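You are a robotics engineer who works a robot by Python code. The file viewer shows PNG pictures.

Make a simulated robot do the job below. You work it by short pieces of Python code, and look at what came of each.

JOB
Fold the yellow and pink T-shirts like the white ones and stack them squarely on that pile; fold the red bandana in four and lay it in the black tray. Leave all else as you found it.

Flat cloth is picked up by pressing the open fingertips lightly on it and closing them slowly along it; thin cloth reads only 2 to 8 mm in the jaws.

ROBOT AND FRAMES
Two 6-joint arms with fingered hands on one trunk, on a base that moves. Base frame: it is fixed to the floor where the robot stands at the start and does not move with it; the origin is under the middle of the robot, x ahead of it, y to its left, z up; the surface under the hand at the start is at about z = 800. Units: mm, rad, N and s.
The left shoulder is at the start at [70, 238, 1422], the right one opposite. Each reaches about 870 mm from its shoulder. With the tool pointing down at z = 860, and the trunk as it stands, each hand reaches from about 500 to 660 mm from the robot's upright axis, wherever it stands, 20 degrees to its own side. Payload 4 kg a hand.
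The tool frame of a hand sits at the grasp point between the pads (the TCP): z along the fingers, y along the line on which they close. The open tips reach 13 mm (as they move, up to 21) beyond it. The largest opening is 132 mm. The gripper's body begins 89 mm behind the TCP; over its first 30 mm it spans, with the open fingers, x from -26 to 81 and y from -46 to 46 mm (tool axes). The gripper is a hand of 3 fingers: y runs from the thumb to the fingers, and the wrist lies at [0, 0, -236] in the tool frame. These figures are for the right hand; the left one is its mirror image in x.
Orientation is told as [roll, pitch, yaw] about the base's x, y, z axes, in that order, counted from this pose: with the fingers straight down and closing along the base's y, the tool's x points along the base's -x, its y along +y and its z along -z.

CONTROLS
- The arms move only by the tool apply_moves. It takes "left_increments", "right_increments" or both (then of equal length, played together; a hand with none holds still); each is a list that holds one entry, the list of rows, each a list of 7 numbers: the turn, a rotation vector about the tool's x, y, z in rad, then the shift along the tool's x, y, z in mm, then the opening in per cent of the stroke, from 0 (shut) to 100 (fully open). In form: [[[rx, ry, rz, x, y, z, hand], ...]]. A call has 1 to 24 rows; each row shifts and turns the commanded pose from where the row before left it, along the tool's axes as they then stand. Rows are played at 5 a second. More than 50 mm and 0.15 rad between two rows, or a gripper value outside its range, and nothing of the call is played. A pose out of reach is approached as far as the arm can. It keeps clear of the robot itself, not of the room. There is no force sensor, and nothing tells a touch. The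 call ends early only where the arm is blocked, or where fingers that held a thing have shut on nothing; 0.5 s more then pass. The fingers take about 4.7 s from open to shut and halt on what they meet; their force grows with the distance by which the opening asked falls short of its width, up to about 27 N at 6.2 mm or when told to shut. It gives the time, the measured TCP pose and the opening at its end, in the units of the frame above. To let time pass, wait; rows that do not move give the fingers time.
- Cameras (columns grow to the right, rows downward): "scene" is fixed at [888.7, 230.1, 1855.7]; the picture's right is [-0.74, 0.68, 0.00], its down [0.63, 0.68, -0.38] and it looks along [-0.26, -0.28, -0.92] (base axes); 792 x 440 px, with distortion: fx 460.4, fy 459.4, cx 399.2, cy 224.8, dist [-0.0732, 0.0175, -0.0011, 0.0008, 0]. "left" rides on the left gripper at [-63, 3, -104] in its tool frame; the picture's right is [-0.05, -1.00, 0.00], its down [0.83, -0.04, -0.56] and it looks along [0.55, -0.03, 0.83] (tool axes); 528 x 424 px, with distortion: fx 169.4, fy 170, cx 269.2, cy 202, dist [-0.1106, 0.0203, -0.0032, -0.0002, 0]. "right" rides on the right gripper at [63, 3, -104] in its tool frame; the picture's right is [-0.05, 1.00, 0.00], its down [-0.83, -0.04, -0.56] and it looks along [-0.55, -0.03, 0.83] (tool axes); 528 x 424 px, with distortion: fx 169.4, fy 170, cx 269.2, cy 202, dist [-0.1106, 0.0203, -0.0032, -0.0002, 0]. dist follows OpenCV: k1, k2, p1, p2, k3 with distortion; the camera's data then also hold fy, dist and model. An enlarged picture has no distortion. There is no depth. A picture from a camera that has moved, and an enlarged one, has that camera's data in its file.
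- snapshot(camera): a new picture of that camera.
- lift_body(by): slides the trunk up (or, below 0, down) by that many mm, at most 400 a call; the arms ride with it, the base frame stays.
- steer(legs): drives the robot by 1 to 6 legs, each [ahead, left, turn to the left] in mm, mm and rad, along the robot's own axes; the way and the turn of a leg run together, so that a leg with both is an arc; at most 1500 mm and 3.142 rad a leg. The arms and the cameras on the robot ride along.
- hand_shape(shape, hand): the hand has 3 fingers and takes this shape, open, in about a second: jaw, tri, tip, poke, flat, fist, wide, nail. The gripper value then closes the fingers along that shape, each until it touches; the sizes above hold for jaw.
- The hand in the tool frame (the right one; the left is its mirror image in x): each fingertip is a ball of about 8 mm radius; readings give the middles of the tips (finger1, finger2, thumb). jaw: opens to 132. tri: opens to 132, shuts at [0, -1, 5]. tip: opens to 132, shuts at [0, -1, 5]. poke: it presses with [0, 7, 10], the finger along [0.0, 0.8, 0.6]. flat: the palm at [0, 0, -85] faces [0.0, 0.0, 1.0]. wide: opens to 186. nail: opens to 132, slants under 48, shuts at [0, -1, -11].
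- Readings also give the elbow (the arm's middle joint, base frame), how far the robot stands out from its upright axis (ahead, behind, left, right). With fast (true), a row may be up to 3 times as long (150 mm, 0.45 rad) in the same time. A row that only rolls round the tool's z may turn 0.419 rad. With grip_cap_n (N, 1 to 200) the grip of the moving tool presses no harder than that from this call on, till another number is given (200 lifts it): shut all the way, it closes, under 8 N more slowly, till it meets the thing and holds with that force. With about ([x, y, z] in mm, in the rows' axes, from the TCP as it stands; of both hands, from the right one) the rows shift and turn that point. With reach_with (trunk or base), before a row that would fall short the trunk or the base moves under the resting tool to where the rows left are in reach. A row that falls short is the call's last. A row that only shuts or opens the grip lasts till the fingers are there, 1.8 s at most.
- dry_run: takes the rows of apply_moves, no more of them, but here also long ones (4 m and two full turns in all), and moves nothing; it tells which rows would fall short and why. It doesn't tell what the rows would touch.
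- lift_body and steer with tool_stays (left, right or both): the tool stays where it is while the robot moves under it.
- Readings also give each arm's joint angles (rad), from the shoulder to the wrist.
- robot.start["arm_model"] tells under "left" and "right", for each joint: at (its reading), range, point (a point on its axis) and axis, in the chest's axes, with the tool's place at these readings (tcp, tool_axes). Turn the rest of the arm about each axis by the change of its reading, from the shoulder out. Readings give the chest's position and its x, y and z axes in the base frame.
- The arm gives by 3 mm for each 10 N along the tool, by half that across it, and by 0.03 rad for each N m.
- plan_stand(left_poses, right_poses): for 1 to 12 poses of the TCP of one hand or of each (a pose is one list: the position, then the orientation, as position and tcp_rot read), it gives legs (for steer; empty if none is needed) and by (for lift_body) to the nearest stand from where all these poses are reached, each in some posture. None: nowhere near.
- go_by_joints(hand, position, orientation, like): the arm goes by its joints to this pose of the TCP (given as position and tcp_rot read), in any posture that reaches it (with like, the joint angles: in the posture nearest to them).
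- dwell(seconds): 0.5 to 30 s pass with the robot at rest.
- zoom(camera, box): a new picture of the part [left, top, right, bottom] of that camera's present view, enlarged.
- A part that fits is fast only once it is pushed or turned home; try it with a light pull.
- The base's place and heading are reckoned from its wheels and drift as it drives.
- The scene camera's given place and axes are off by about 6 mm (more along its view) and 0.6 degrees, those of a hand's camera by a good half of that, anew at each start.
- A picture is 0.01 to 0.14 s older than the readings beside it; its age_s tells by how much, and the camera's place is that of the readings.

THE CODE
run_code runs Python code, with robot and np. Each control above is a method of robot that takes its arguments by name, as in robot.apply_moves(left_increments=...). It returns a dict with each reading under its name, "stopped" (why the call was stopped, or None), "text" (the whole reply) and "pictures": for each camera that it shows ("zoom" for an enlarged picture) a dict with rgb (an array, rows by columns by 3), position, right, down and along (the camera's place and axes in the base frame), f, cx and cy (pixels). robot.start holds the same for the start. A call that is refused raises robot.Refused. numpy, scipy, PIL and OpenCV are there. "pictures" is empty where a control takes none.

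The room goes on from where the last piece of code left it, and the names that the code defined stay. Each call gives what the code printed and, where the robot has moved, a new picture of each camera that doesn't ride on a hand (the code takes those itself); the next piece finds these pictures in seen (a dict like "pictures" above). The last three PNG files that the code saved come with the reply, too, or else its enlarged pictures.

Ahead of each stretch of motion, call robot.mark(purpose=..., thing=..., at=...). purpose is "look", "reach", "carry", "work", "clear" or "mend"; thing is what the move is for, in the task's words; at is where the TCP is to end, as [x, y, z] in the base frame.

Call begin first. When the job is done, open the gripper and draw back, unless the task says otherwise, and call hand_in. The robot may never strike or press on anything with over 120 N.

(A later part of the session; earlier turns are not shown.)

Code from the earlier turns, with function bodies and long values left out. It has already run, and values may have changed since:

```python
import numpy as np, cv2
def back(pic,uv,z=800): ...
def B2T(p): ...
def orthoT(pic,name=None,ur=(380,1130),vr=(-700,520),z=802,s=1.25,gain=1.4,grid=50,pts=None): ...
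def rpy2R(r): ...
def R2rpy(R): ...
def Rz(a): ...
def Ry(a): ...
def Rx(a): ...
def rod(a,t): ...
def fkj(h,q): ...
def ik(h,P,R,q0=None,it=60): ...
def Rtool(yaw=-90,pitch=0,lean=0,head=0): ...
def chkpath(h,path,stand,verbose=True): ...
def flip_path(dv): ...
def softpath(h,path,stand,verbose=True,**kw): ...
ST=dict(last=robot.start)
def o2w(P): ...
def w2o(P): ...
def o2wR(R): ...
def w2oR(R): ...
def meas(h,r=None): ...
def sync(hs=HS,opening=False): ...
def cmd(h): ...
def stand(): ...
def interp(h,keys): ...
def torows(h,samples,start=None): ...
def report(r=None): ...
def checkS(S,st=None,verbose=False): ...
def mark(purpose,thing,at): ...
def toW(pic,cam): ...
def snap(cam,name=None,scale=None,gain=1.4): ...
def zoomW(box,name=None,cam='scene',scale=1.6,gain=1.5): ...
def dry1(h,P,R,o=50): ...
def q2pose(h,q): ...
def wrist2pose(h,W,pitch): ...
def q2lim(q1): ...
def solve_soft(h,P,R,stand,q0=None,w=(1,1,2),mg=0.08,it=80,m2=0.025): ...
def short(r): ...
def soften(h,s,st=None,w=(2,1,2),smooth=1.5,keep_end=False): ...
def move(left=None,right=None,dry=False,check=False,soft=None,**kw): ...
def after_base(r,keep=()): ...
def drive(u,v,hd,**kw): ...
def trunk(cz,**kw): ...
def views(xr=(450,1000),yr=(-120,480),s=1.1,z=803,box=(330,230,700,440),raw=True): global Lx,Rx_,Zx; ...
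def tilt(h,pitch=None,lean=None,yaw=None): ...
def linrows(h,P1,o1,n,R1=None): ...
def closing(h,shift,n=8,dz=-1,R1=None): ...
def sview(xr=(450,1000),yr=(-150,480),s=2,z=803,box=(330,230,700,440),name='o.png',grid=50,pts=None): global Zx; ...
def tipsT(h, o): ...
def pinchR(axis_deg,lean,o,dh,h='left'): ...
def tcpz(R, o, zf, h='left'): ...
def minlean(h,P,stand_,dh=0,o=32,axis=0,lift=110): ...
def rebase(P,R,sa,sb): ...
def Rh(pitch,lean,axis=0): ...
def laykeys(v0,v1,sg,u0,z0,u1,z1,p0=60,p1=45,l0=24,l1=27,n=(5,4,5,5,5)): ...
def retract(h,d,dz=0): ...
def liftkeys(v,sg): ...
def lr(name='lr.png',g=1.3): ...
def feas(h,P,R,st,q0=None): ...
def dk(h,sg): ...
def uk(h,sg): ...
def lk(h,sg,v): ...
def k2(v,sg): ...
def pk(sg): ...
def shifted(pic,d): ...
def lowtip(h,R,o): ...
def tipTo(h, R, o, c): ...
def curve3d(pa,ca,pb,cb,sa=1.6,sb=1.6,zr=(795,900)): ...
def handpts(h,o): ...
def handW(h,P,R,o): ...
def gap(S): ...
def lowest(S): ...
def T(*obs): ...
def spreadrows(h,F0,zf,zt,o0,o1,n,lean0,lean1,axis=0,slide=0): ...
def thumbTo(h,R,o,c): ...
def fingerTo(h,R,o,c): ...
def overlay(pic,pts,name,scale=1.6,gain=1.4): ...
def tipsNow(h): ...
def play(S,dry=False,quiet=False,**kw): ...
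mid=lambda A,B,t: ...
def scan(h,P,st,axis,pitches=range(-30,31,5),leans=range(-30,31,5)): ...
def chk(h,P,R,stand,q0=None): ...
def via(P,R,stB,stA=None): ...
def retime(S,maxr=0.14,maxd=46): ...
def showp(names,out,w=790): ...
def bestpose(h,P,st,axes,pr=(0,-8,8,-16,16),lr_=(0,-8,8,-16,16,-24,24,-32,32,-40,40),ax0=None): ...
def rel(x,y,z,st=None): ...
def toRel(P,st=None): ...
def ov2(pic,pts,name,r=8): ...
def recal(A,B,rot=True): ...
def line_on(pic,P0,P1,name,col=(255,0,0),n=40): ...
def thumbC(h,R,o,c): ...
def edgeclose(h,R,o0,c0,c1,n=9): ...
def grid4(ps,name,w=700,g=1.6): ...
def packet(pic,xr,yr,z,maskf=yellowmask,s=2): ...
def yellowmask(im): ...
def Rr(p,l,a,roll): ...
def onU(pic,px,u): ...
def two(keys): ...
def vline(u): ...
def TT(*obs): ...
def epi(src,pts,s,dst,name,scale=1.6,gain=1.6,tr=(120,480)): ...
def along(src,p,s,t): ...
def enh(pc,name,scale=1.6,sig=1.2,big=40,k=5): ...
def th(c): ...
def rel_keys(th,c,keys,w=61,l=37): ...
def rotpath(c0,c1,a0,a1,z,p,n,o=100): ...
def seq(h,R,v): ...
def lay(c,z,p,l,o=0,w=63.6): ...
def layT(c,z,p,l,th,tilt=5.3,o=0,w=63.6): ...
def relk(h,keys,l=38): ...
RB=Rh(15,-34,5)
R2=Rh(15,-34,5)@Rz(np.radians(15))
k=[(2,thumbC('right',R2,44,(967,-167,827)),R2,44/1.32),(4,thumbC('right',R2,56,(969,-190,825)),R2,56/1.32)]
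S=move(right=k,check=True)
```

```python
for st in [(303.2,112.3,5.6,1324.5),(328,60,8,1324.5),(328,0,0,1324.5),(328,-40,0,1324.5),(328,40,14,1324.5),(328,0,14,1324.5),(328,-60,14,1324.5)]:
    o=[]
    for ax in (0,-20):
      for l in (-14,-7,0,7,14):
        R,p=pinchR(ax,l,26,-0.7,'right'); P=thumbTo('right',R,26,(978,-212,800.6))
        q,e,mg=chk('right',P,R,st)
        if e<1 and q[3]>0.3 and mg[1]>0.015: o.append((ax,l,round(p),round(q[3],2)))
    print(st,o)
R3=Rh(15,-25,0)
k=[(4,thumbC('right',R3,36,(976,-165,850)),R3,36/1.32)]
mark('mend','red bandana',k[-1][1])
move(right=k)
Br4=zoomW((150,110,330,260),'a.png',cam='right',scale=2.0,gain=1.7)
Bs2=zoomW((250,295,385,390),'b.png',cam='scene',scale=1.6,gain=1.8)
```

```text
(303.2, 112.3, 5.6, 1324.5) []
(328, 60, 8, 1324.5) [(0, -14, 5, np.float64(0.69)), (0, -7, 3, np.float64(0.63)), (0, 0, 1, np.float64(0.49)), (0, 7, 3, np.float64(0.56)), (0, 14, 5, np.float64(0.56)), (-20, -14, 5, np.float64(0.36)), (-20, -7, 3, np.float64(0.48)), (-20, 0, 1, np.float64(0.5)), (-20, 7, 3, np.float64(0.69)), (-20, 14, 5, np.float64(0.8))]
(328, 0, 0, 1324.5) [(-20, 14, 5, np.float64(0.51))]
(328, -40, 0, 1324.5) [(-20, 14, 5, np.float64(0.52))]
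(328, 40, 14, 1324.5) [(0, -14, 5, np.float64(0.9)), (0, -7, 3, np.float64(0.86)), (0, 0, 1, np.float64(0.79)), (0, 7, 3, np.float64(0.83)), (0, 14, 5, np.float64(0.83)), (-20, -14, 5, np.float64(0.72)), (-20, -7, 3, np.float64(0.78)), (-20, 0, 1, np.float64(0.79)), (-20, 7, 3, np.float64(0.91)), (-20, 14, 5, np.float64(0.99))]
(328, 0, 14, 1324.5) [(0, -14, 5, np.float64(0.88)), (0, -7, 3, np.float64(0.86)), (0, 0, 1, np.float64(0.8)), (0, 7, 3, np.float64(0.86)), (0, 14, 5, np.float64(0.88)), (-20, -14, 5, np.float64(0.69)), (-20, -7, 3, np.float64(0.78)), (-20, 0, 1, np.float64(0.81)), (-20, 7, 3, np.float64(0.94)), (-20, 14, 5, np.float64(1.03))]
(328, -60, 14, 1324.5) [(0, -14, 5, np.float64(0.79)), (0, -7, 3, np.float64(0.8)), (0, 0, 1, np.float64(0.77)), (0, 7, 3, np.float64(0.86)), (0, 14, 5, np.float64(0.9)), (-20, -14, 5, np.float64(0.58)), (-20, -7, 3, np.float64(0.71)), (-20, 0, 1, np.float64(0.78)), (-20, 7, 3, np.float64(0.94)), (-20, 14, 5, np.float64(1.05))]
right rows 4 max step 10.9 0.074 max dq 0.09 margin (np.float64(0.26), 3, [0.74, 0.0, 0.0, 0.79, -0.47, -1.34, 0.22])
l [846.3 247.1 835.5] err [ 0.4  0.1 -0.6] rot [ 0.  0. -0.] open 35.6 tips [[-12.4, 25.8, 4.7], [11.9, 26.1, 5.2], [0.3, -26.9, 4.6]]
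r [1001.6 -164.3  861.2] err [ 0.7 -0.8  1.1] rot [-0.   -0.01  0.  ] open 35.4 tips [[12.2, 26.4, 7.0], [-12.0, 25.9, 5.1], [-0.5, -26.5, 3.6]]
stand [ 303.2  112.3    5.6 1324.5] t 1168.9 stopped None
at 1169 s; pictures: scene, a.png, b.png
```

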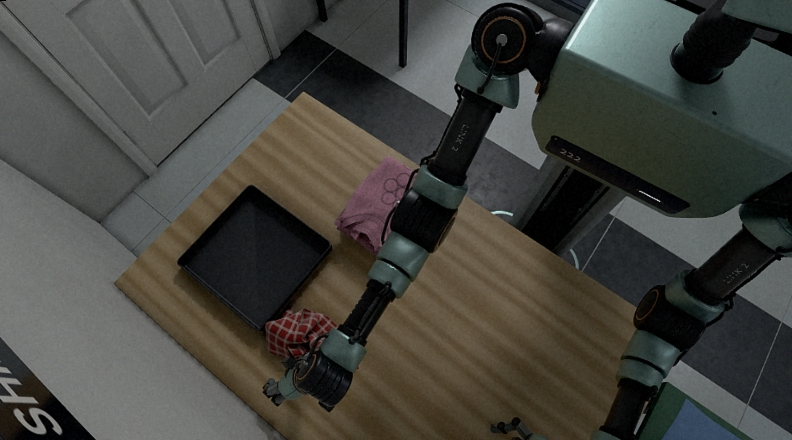

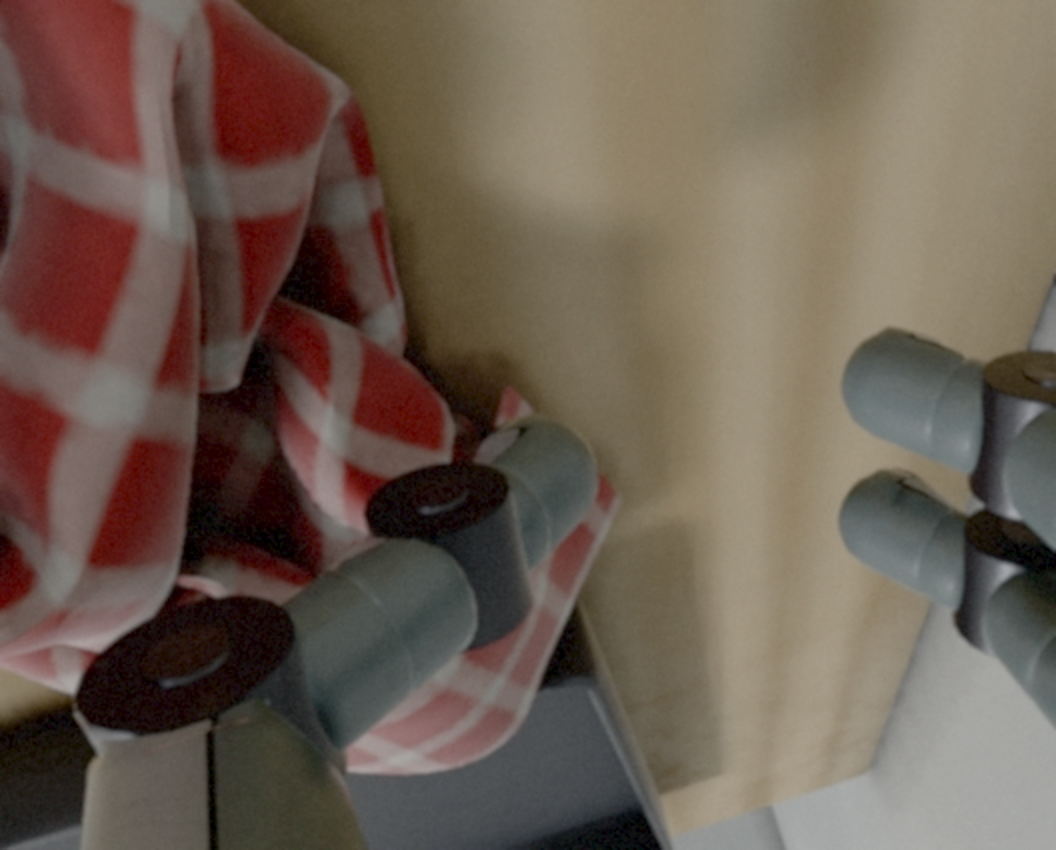

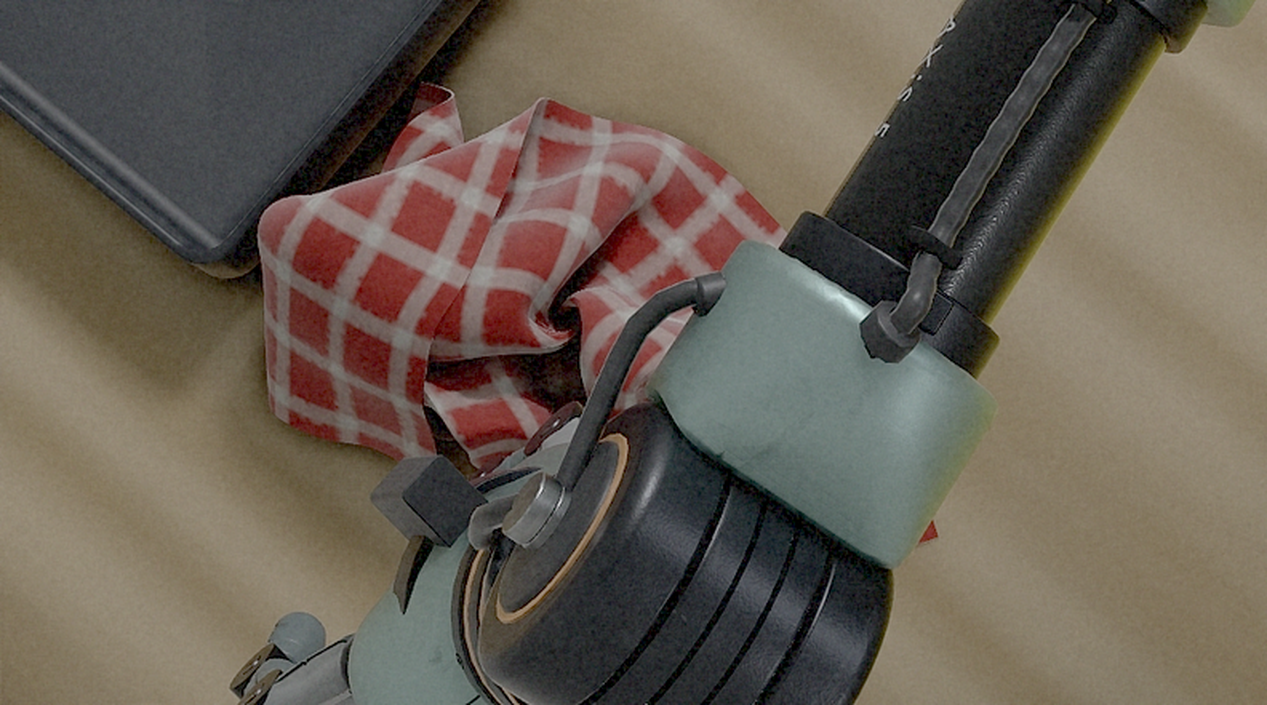

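```python
for st in [(305,40,15,1324.5),(305,90,15,1324.5),(305,0,18,1324.5),(305,60,20,1324.5),(300,0,22,1324.5),(300,-60,24,1324.5)]:
    o=[]
    for ax in (10,):
      for l in (-10,0,10):
        R,p=pinchR(ax,l,26,-0.7,'right'); P=thumbTo('right',R,26,(986,-211,800.6))
        q,e,mg=chk('right',P,R,st); q2,e2,mg2=chk('right',P+[-15,0,70],R,st)
        o.append((ax,l,round(p),round(q[3],2),round(e,1),round(mg.min(),2),round(mg2.min(),2)))
    print(st,np.array(o).tolist())
print(ST['last']['stands out'])
```

```text
(305, 40, 15, 1324.5) [[10.0, -10.0, 4.0, 0.7, 0.0, 0.5, 0.35], [10.0, 0.0, 1.0, 0.43, 0.0, 0.39, 0.35], [10.0, 10.0, 4.0, 0.38, 0.0, 0.34, 0.39]]
(305, 90, 15, 1324.5) [[10.0, -10.0, 4.0, 0.68, 0.0, 0.58, 0.38], [10.0, 0.0, 1.0, 0.19, 0.1, 0.15, 0.38], [10.0, 10.0, 4.0, 0.19, 6.3, 0.16, 0.41]]
(305, 0, 18, 1324.5) [[10.0, -10.0, 4.0, 0.8, 0.0, 0.48, 0.32], [10.0, 0.0, 1.0, 0.63, 0.0, 0.56, 0.31], [10.0, 10.0, 4.0, 0.63, 0.0, 0.6, 0.37]]
(305, 60, 20, 1324.5) [[10.0, -10.0, 4.0, 0.86, 0.0, 0.59, 0.33], [10.0, 0.0, 1.0, 0.66, 0.0, 0.6, 0.33], [10.0, 10.0, 4.0, 0.61, 0.0, 0.57, 0.4]]
(300, 0, 22, 1324.5) [[10.0, -10.0, 4.0, 0.88, 0.0, 0.54, 0.3], [10.0, 0.0, 1.0, 0.73, 0.0, 0.57, 0.31], [10.0, 10.0, 4.0, 0.73, 0.0, 0.61, 0.38]]
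(300, -60, 24, 1324.5) [[10.0, -10.0, 4.0, 0.89, 0.0, 0.48, 0.27], [10.0, 0.0, 1.0, 0.78, 0.0, 0.54, 0.28], [10.0, 10.0, 4.0, 0.82, 0.0, 0.59, 0.36]]
[720.0, 270.0, 290.0, 370.0]
at 1169 s; pictures: none, as the robot has not moved
```

```python
stB=(298,-20,20,1324.5)
RB,p=pinchR(10,-6,26,-0.7,'right'); print(p)
Ppre=thumbC('right',RB,26,(966,-208,892))
P,R=via(Ppre,RB,stB); print(np.round(P))
P0=cmd('right')[0]
S=move(right=[(3,P0+[-12,-4,40],Rh(12,-18,-2),28/1.32),(4,P,R,26/1.32)],check=True,soft=True)
print(lowest(S))
mark('reach','red bandana',Ppre)
play(S)
drive(*stB[:3])
Br4=zoomW((170,60,350,240),'a.png',cam='right',scale=2.0,gain=1.7)
Bs2=zoomW((250,295,385,390),'b.png',cam='scene',scale=1.6,gain=1.8)
print(tipsNow('right'))
```

```text
2.729605218560348
[ 925. -237.  897.]
right rows 7 max step 30.1 0.081 max dq 0.14 margin (np.float64(0.26), 6, [0.6, 0.31, 0.0, 1.17, 0.15, -1.75, 0.03])
{'right': [854, 873, 883, 883, 883, 883, 883]}
l [846.3 246.8 835.6] err [ 0.5 -0.2 -0.5] rot [0. 0. 0.] open 35.6 tips [[-12.4, 25.8, 4.7], [11.9, 26.1, 5.2], [0.3, -26.9, 4.6]]
r [ 925.6 -237.3  896.8] err [ 0.4 -0.5  0.2] rot [-0. -0. -0.] open 27.0 tips [[11.4, 21.0, 5.1], [-12.2, 21.1, 5.1], [0.0, -21.5, 3.7]]
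stand [ 303.2  112.3    5.6 1324.6] t 1171.4 stopped None
l [791.1 243.2 835. ] err [0. 0. 0.] rot [0. 0. 0.] open 35.6 tips [[-12.4, 25.8, 4.7], [11.9, 26.1, 5.2], [0.3, -26.9, 4.6]]
r [ 987.7 -205.9  896.7] err [0. 0. 0.] rot [0. 0. 0.] open 27.0 tips [[11.4, 21.0, 5.1], [-12.2, 21.1, 5.1], [0.0, -21.5, 3.7]]
stand [ 299.8  -23.    19.9 1324.6] t 1173.4 stopped None
[[1006.85 -191.62  891.47]
 [1010.83 -214.74  894.02]
 [ 966.81 -209.91  891.94]]
at 1173 s; pictures: scene, a.png, b.png
```

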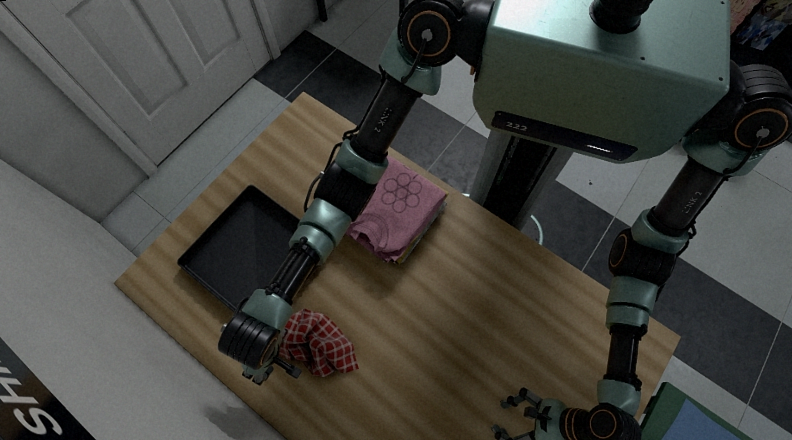

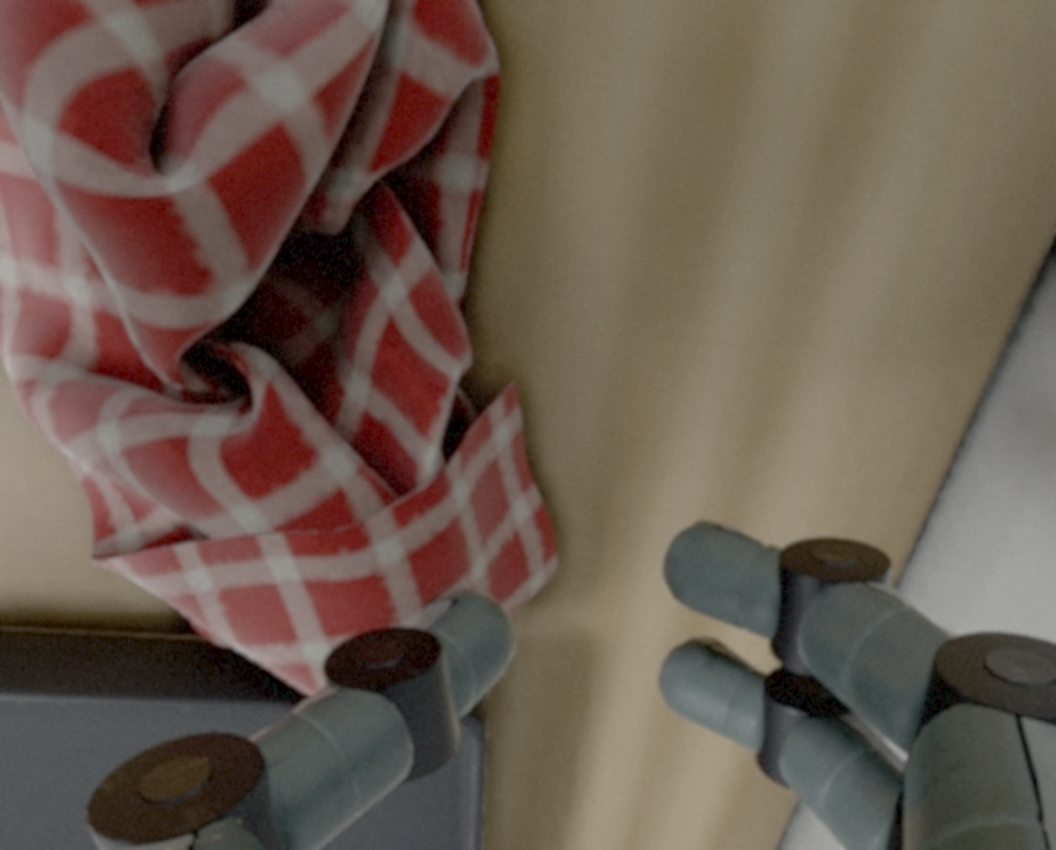

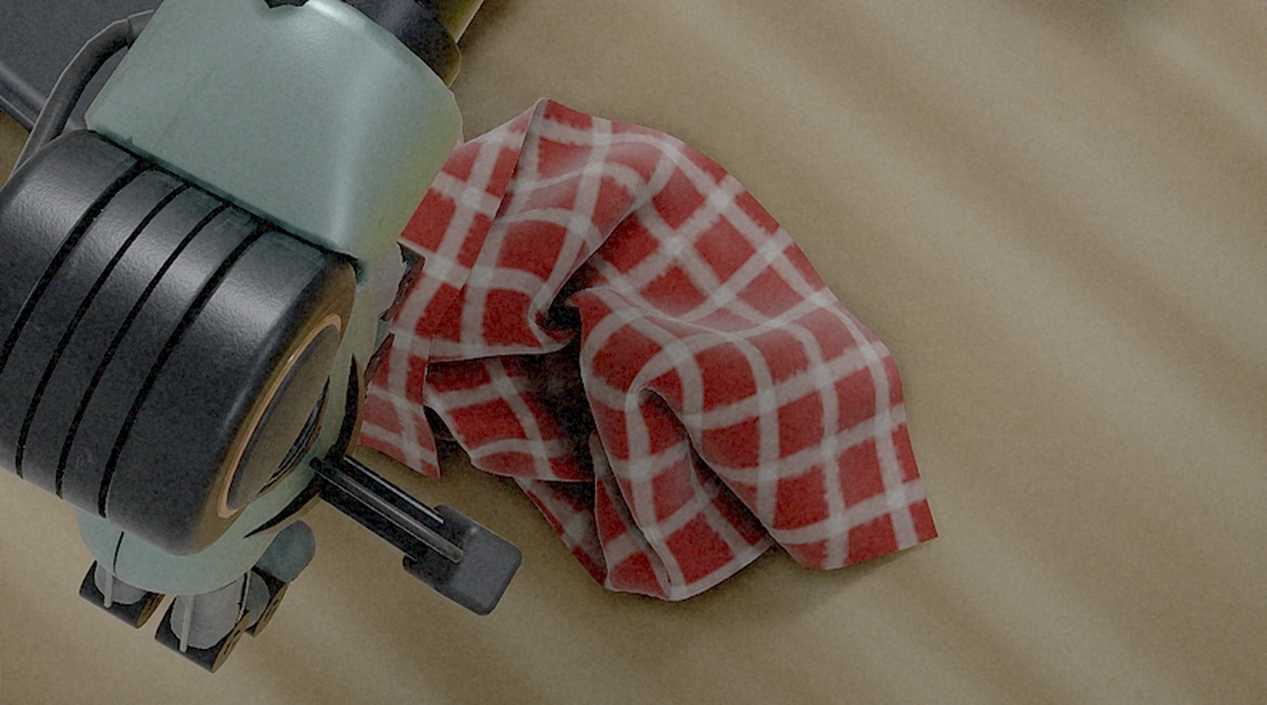

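```python
TT((Bs2,(440,480),1.6),(Br4,(514,382),2))
TT((Bs2,(413,440),1.6),(Br4,(500,440),2))
TT((Bs2,(408,398),1.6),(Br4,(460,490),2))
TT((Bs2,(413,345),1.6),(Br4,(388,552),2))
TT((Bs2,(607,588),1.6),(Br4,(498,72),2))
for nm,px in dict(B=(514,382),bulge=(557,560),mid=(535,470),bottom=(492,165),tray=(480,715)).items():
    print(nm,[np.round(back(Br4,np.array(px)/2,z))[0].tolist() for z in (801,812,824,845)])
print(np.round(Br4['position']))
overlay(Bs2,list(tipsNow('right')),'b.png')
```

```text
[ 976. -206.  764.] [[-2.2, 0.9], [-1.6, -1.2]]
[ 972. -216.  785.] [[-3.7, 2.2], [-3.2, -1.6]]
[ 962. -218.  815.] [[-4.4, 2.1], [-3.8, -2.2]]
[ 948. -219.  847.] [[-4.6, 1.6], [-4.2, -2.9]]
[ 967. -135.  797.] [[-1.1, 3.1], [-3.4, 1.2]]
B [[976.0, -195.0, 801.0], [976.0, -191.0, 812.0], [976.0, -188.0, 824.0], [976.0, -181.0, 845.0]]
bulge [[993.0, -246.0, 801.0], [992.0, -240.0, 812.0], [990.0, -232.0, 824.0], [988.0, -220.0, 845.0]]
mid [[984.0, -218.0, 801.0], [983.0, -213.0, 812.0], [982.0, -208.0, 824.0], [981.0, -199.0, 845.0]]
bottom [[968.0, -150.0, 801.0], [969.0, -149.0, 812.0], [969.0, -148.0, 824.0], [970.0, -146.0, 845.0]]
tray [[972.0, -311.0, 801.0], [972.0, -301.0, 812.0], [972.0, -290.0, 824.0], [972.0, -271.0, 845.0]]
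[ 973. -133.  994.]
at 1173 s; pictures: b.png
```

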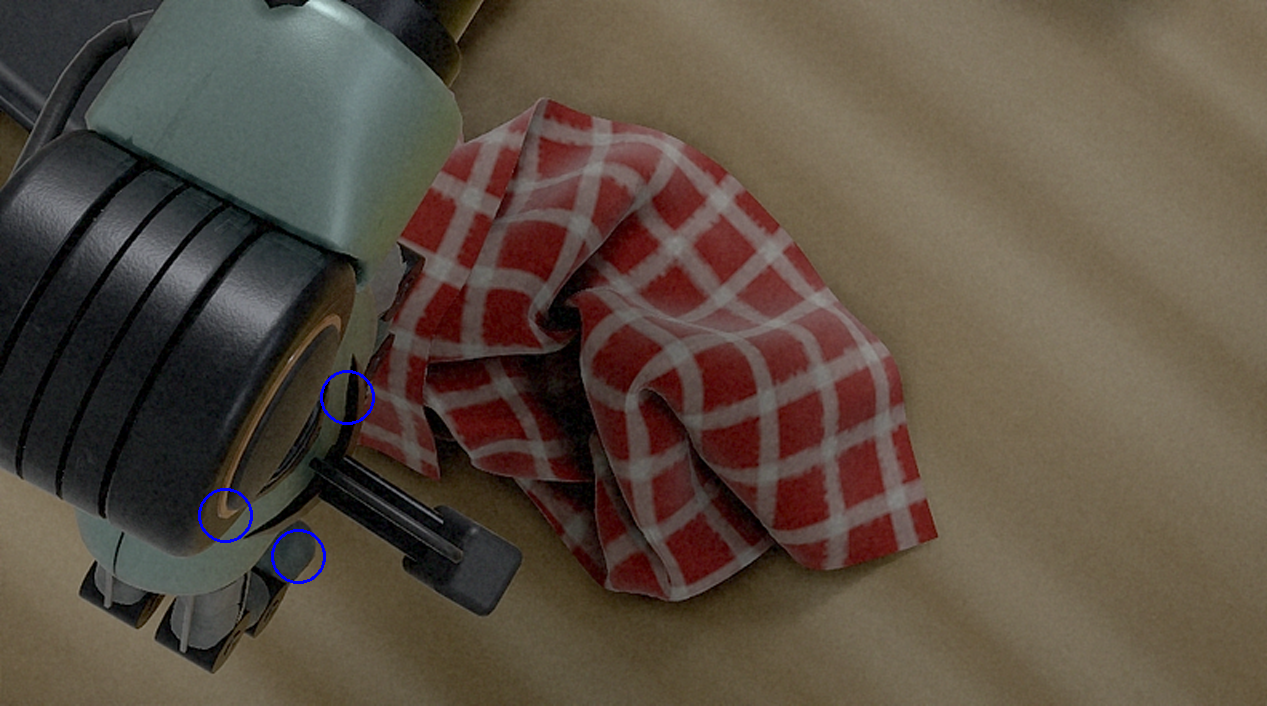

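```python
RB,p=pinchR(14,-6,26,-0.7,'right')
k=[(4,thumbC('right',RB,26,(973,-212,840)),RB,None),(3,thumbC('right',RB,26,(981,-211,816)),RB,None),(2,thumbTo('right',RB,26,(982,-211,801.2)),RB,None)]
mark('reach','red bandana',k[-1][1])
move(right=k)
Br4=zoomW((170,110,350,260),'a.png',cam='right',scale=2.0,gain=1.7)
Bs2=zoomW((250,295,385,390),'b.png',cam='scene',scale=1.6,gain=1.8)
print(tipsNow('right'))
```

```text
right rows 9 max step 15.8 0.025 max dq 0.06 margin (np.float64(0.29), 0, [0.6, 0.3, 0.0, 1.15, 0.14, -1.72, 0.02])
l [790.4 243.2 835.5] err [-0.7 -0.   0.5] rot [ 0. -0.  0.] open 35.6 tips [[-12.4, 25.8, 4.7], [11.9, 26.1, 5.2], [0.3, -26.9, 4.6]]
r [1002.7 -205.4  815.8] err [-0.1  0.   2. ] rot [-0.  0.  0.] open 27.0 tips [[11.4, 21.0, 5.1], [-12.2, 21.1, 5.1], [0.0, -21.5, 3.7]]
stand [ 299.8  -23.    20.  1324.6] t 1175.4 stopped None
[[1020.71 -189.77  810.44]
 [1026.41 -212.53  812.96]
 [ 982.14 -210.98  811.18]]
at 1175 s; pictures: scene, a.png, b.png
```

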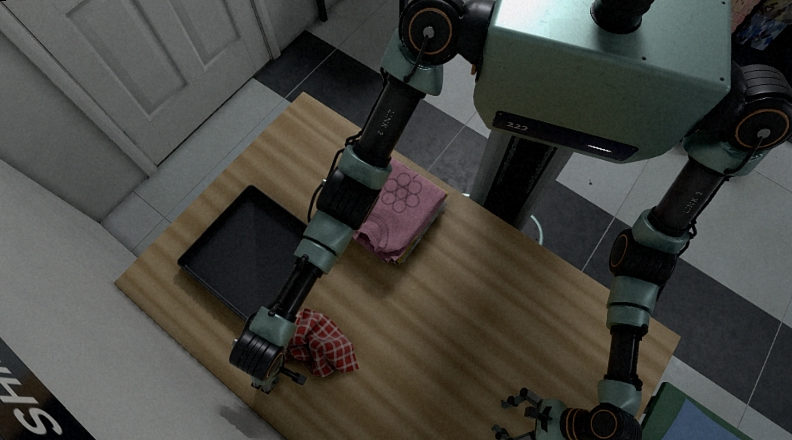

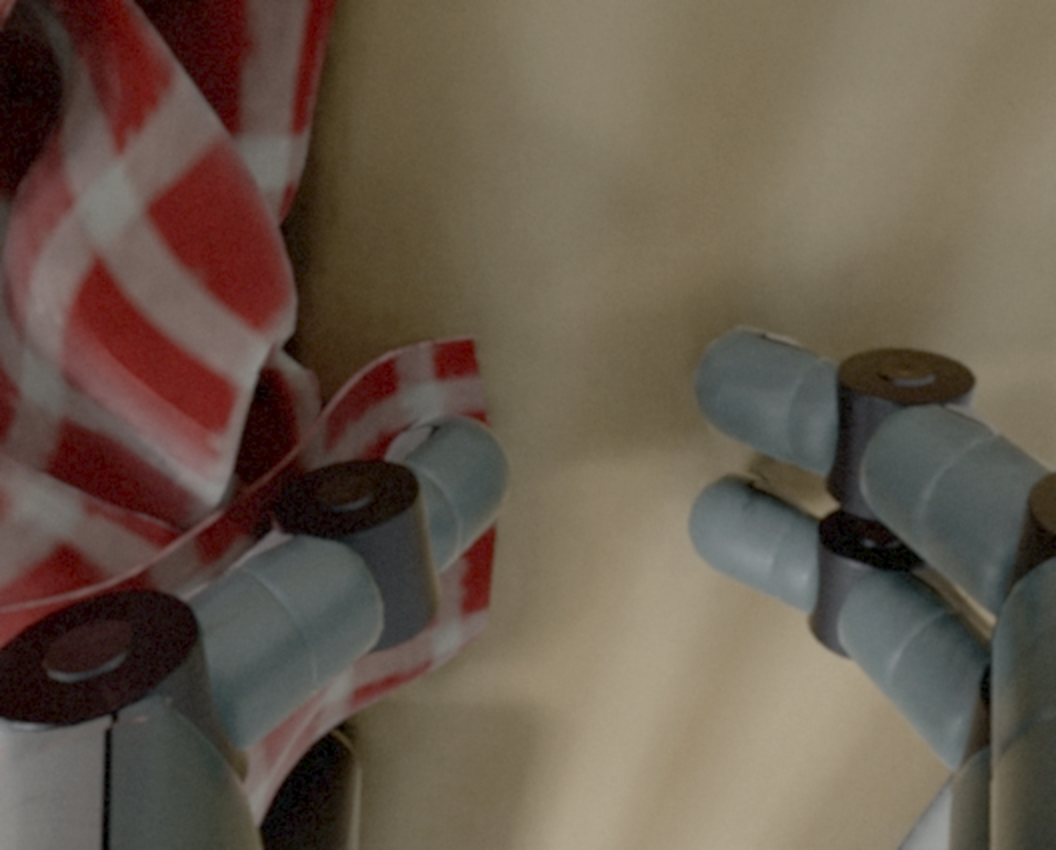

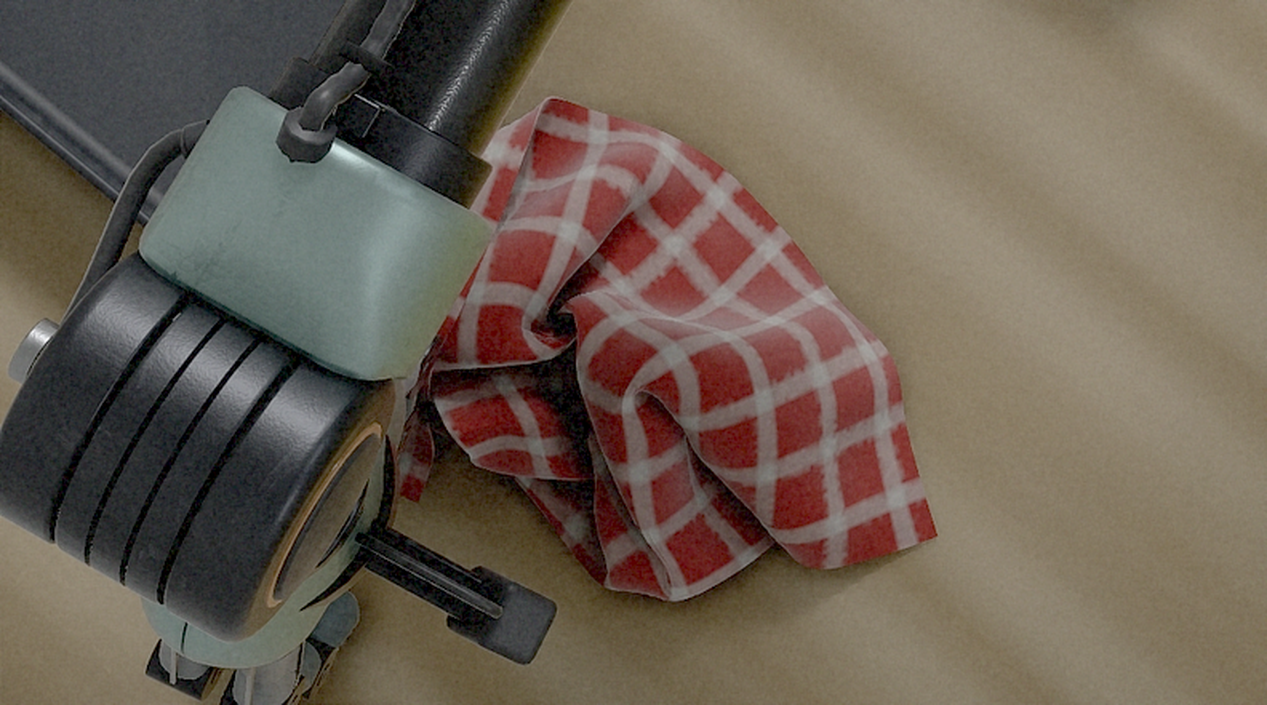

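```python
k=[(1,thumbTo('right',RB,26,(982,-211,799.8)),RB,None),(4,thumbTo('right',RB,26,(1003,-208,799.8)),RB,None)]
S=move(right=k,check=True)
mark('work','red bandana',k[-1][1])
play(S)
Br4=zoomW((170,110,350,260),'a.png',cam='right',scale=2.0,gain=1.7)
Bs2=zoomW((250,295,385,390),'b.png',cam='scene',scale=1.6,gain=1.8)
print(tipsNow('right'))
```

```text
right rows 5 max step 7.2 0.0 max dq 0.08 margin (np.float64(0.37), 4, [0.8, 0.26, 0.0, 0.57, 0.08, -1.33, -0.09])
l [789.9 243.6 835.8] err [-1.2  0.4  0.8] rot [ 0. -0.  0.] open 35.6 tips [[-12.4, 25.8, 4.7], [11.9, 26.1, 5.2], [0.3, -26.9, 4.6]]
r [1022.5 -202.1  816.6] err [-1.3  0.4  4.2] rot [-0.    0.01  0.  ] open 25.9 tips [[11.4, 21.0, 5.1], [-12.2, 21.1, 5.1], [-0.4, -24.1, 4.7]]
stand [ 299.7  -23.    19.9 1324.6] t 1176.9 stopped None
[[1040.48 -186.44  811.11]
 [1046.18 -209.2   813.59]
 [ 999.53 -208.73  811.08]]
at 1177 s; pictures: scene, a.png, b.png
```

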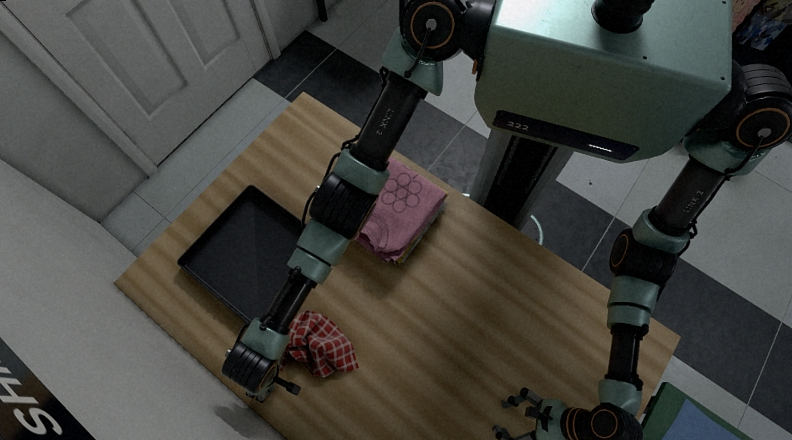

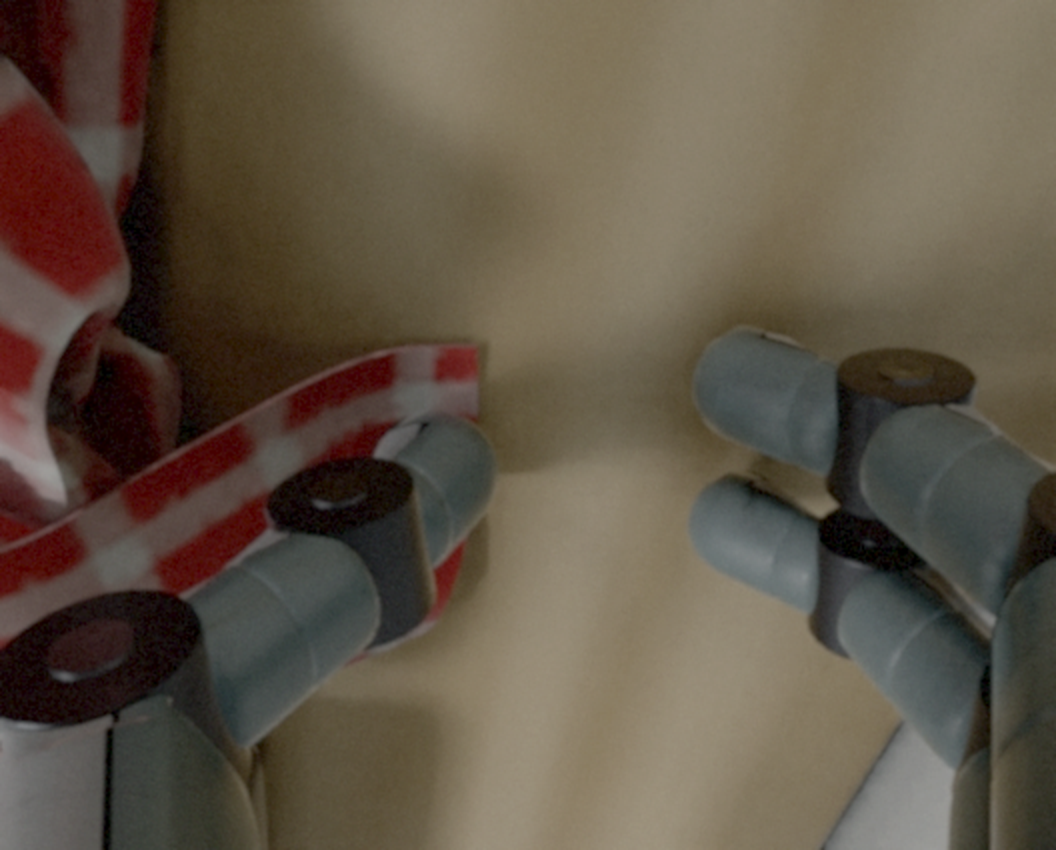

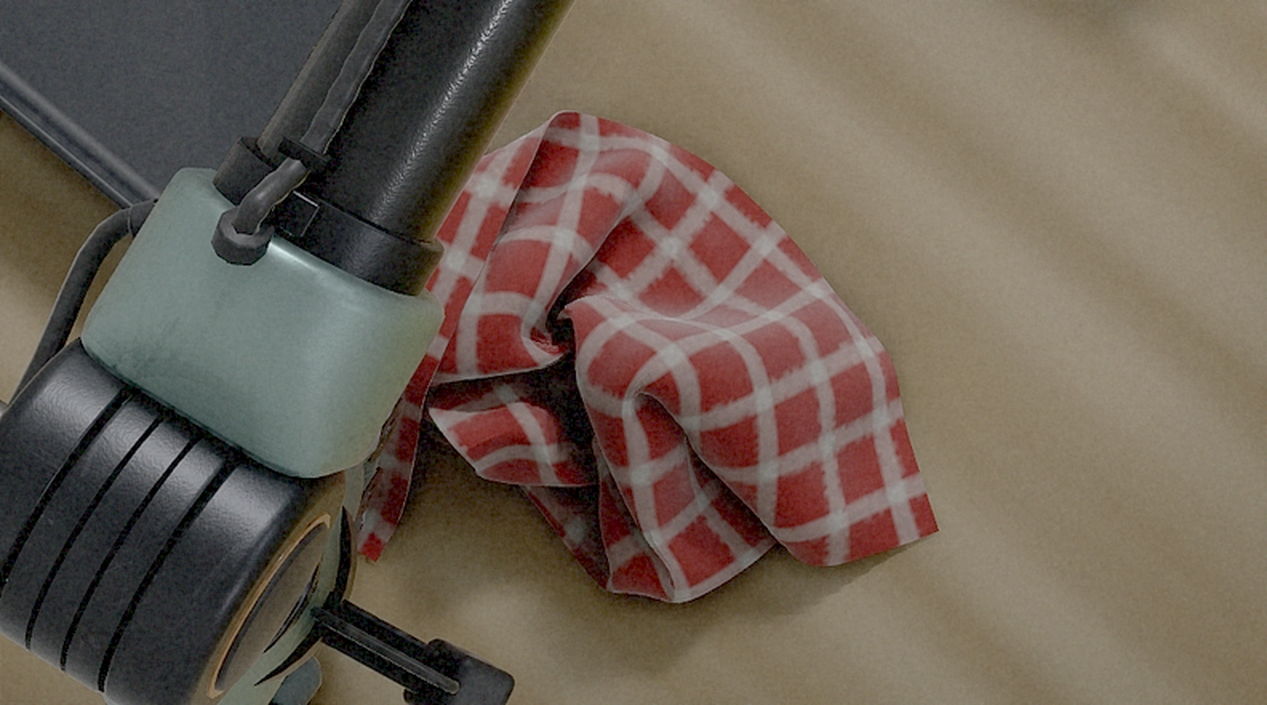

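```python
RB,p=pinchR(8,-6,26,-0.7,'right')
k=[(2,thumbC('right',RB,26,(999,-208,828)),RB,None),(2,thumbC('right',RB,26,(984,-210,838)),RB,None),(3,thumbC('right',RB,26,(984,-210,816)),RB,None),(2,thumbTo('right',RB,26,(984,-210,802.0)),RB,None)]
mark('reach','red bandana',k[-1][1])
move(right=k)
Br4=zoomW((170,110,350,260),'a.png',cam='right',scale=2.0,gain=1.7)
Bs2=zoomW((250,295,385,390),'b.png',cam='scene',scale=1.6,gain=1.8)
print(tipsNow('right'))
```

```text
right rows 9 max step 11.1 0.058 max dq 0.12 margin (np.float64(0.42), 0, [0.79, 0.26, 0.0, 0.62, 0.08, -1.38, -0.03])
l [790.3 243.2 835.4] err [-0.8 -0.   0.4] rot [ 0. -0.  0.] open 35.6 tips [[-12.4, 25.8, 4.7], [11.9, 26.1, 5.2], [0.3, -26.9, 4.6]]
r [1004.5 -207.   816.2] err [-0.7 -0.3  1.6] rot [-0. -0.  0.] open 27.0 tips [[11.4, 21.0, 5.1], [-12.2, 21.1, 5.1], [-0.4, -21.6, 4.0]]
stand [ 299.7  -23.1   19.9 1324.7] t 1179.0 stopped None
[[1024.03 -193.23  810.96]
 [1027.36 -216.46  813.44]
 [ 983.46 -210.83  811.22]]
at 1179 s; pictures: scene, a.png, b.png
```

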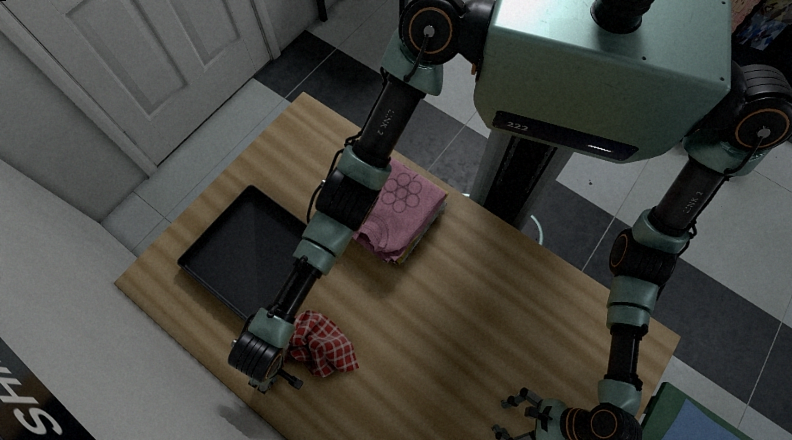

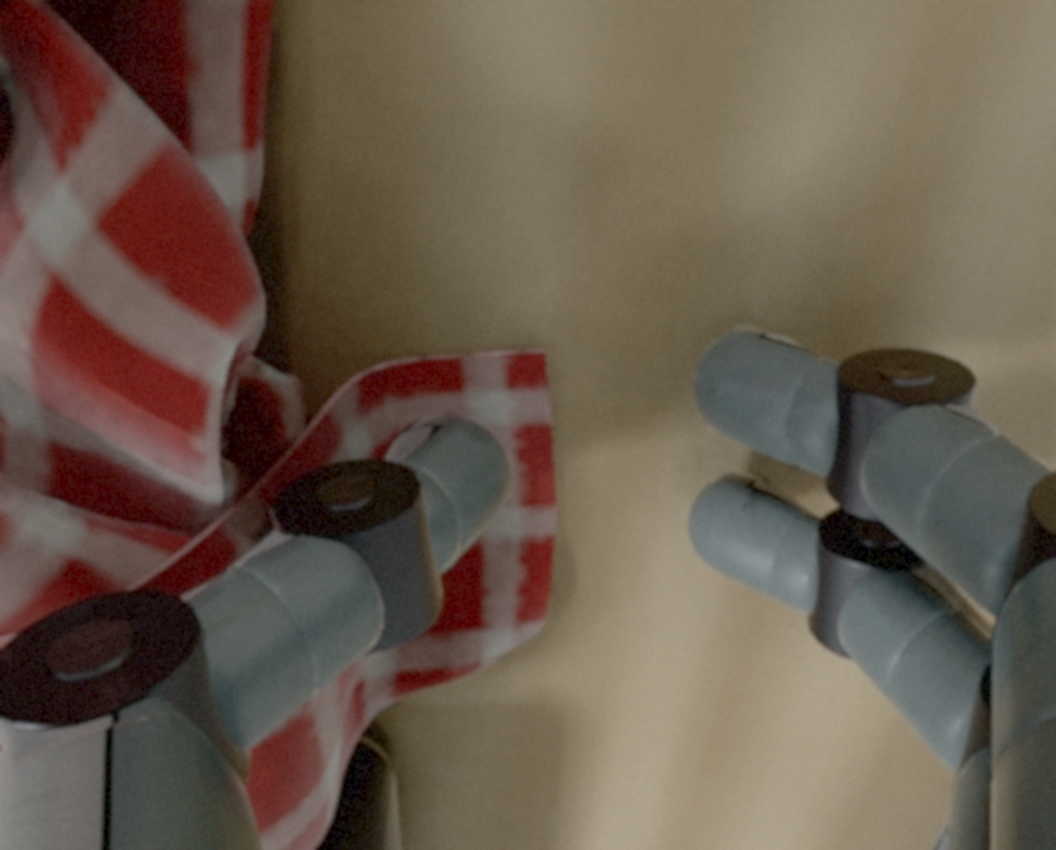

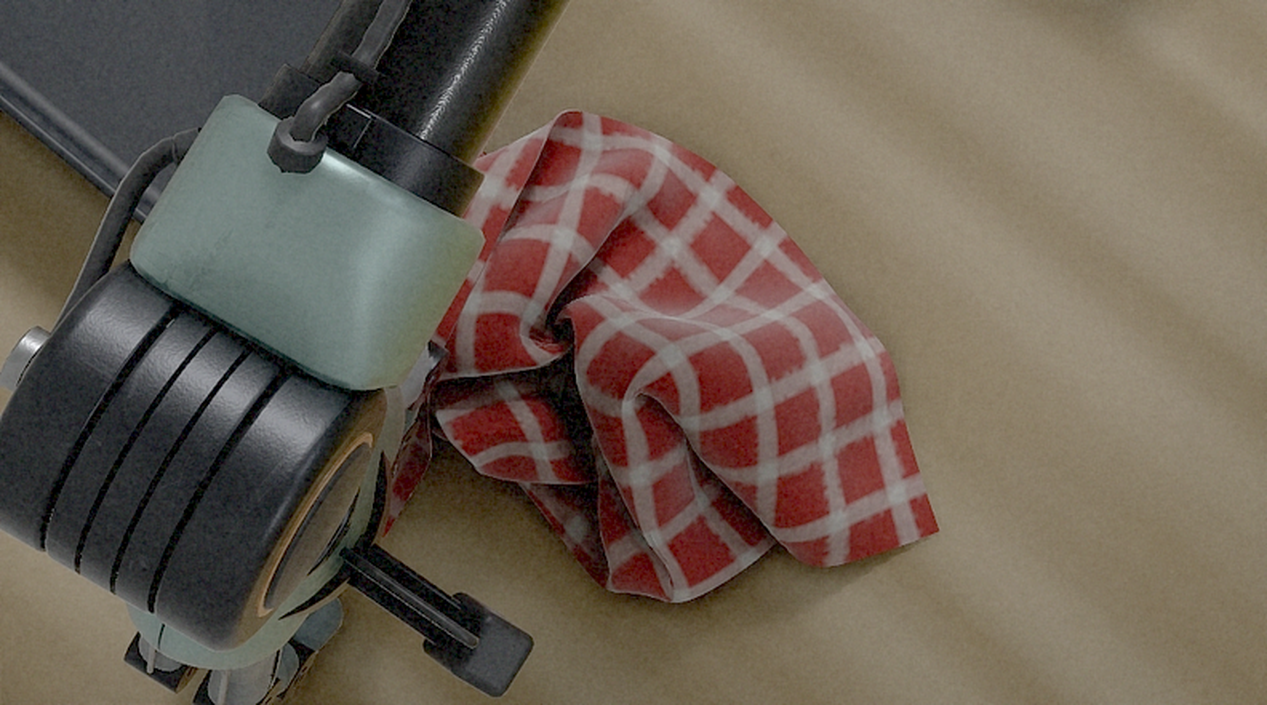

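```python
k=[(3,thumbTo('right',RB,26,(1004,-208,802.0)),RB,None),(1,thumbC('right',RB,26,(1002,-208,820)),RB,None),(2,thumbC('right',RB,26,(988,-211,836)),RB,None),(1,thumbC('right',RB,26,(985,-212,832)),RB,None),(2,thumbC('right',RB,26,(985,-212,815)),RB,None),(2,thumbTo('right',RB,26,(985,-212,802.0)),RB,None)]
mark('work','red bandana',k[-1][1])
move(right=k)
Br4=zoomW((170,110,350,260),'a.png',cam='right',scale=2.0,gain=1.7)
print(tipsNow('right'))
```

```text
right rows 11 max step 12.3 0.0 max dq 0.13 margin (np.float64(0.31), 2, [0.84, 0.25, 0.0, 0.51, 0.06, -1.32, 0.01])
l [790.4 243.2 835.4] err [-0.7 -0.   0.4] rot [ 0. -0.  0.] open 35.6 tips [[-12.4, 25.8, 4.7], [11.9, 26.1, 5.2], [0.3, -26.9, 4.6]]
r [1005.7 -209.   816. ] err [-0.6 -0.4  1.4] rot [-0.  0. -0.] open 27.0 tips [[11.4, 21.0, 5.1], [-12.2, 21.1, 5.1], [-0.4, -21.6, 4.0]]
stand [ 299.8  -23.    19.9 1324.6] t 1181.6 stopped None
[[1025.28 -195.41  810.67]
 [1028.45 -218.66  813.17]
 [ 984.58 -212.7   811.1 ]]
at 1182 s; pictures: scene, a.png
```

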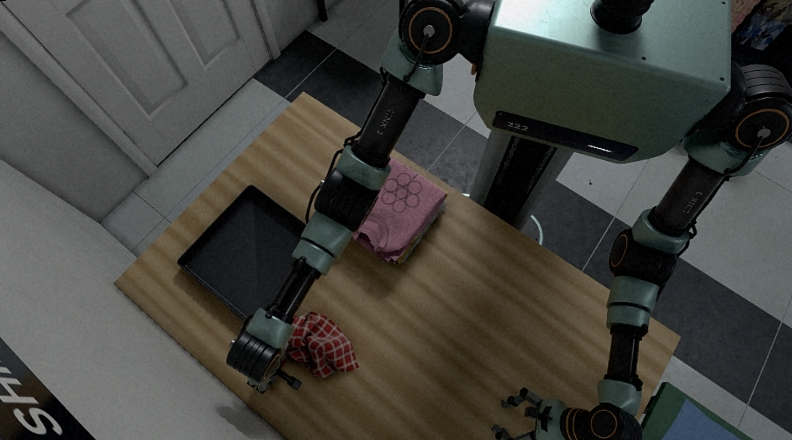

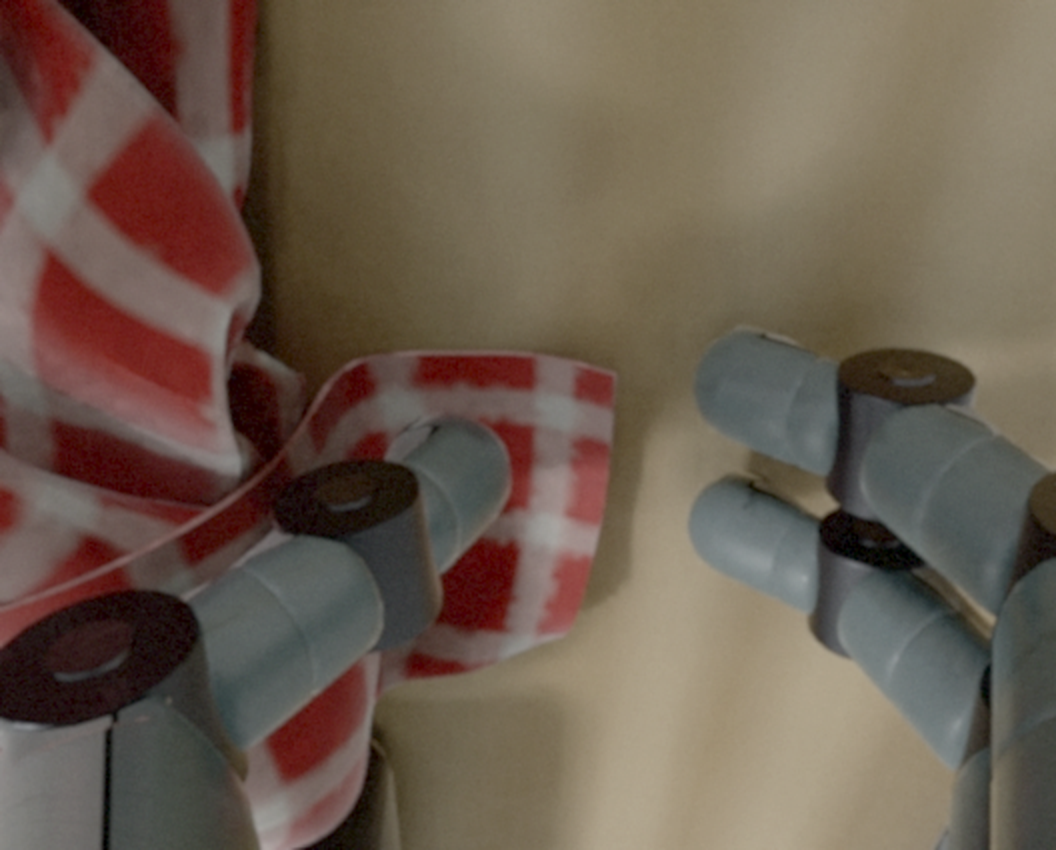

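```python
mark('reach','red bandana',cmd('right')[0]+[3,0,-1])
play({'right':closing('right',(3,0.4),8,dz=-1.0)})
Br4=zoomW((170,110,350,260),'a.png',cam='right',scale=2.0,gain=1.7)
print(tipsNow('right'))
```

```text
l [790.9 243.3 835.2] err [-0.2  0.   0.2] rot [0. 0. 0.] open 35.6 tips [[-12.4, 25.8, 4.7], [11.9, 26.1, 5.2], [0.3, -26.9, 4.6]]
r [1010.  -208.4  815.3] err [ 0.8 -0.1  1.7] rot [-0.   -0.   -0.01] open 0.0 tips [[12.4, 2.7, 5.4], [-12.2, 2.4, 4.8], [0.0, -2.3, 4.3]]
stand [ 299.8  -23.    20.  1324.5] t 1184.8 stopped None
[[1011.45 -196.31  808.77]
 [1014.27 -220.55  811.93]
 [1008.02 -209.1   810.92]]
at 1185 s; pictures: scene, a.png
```

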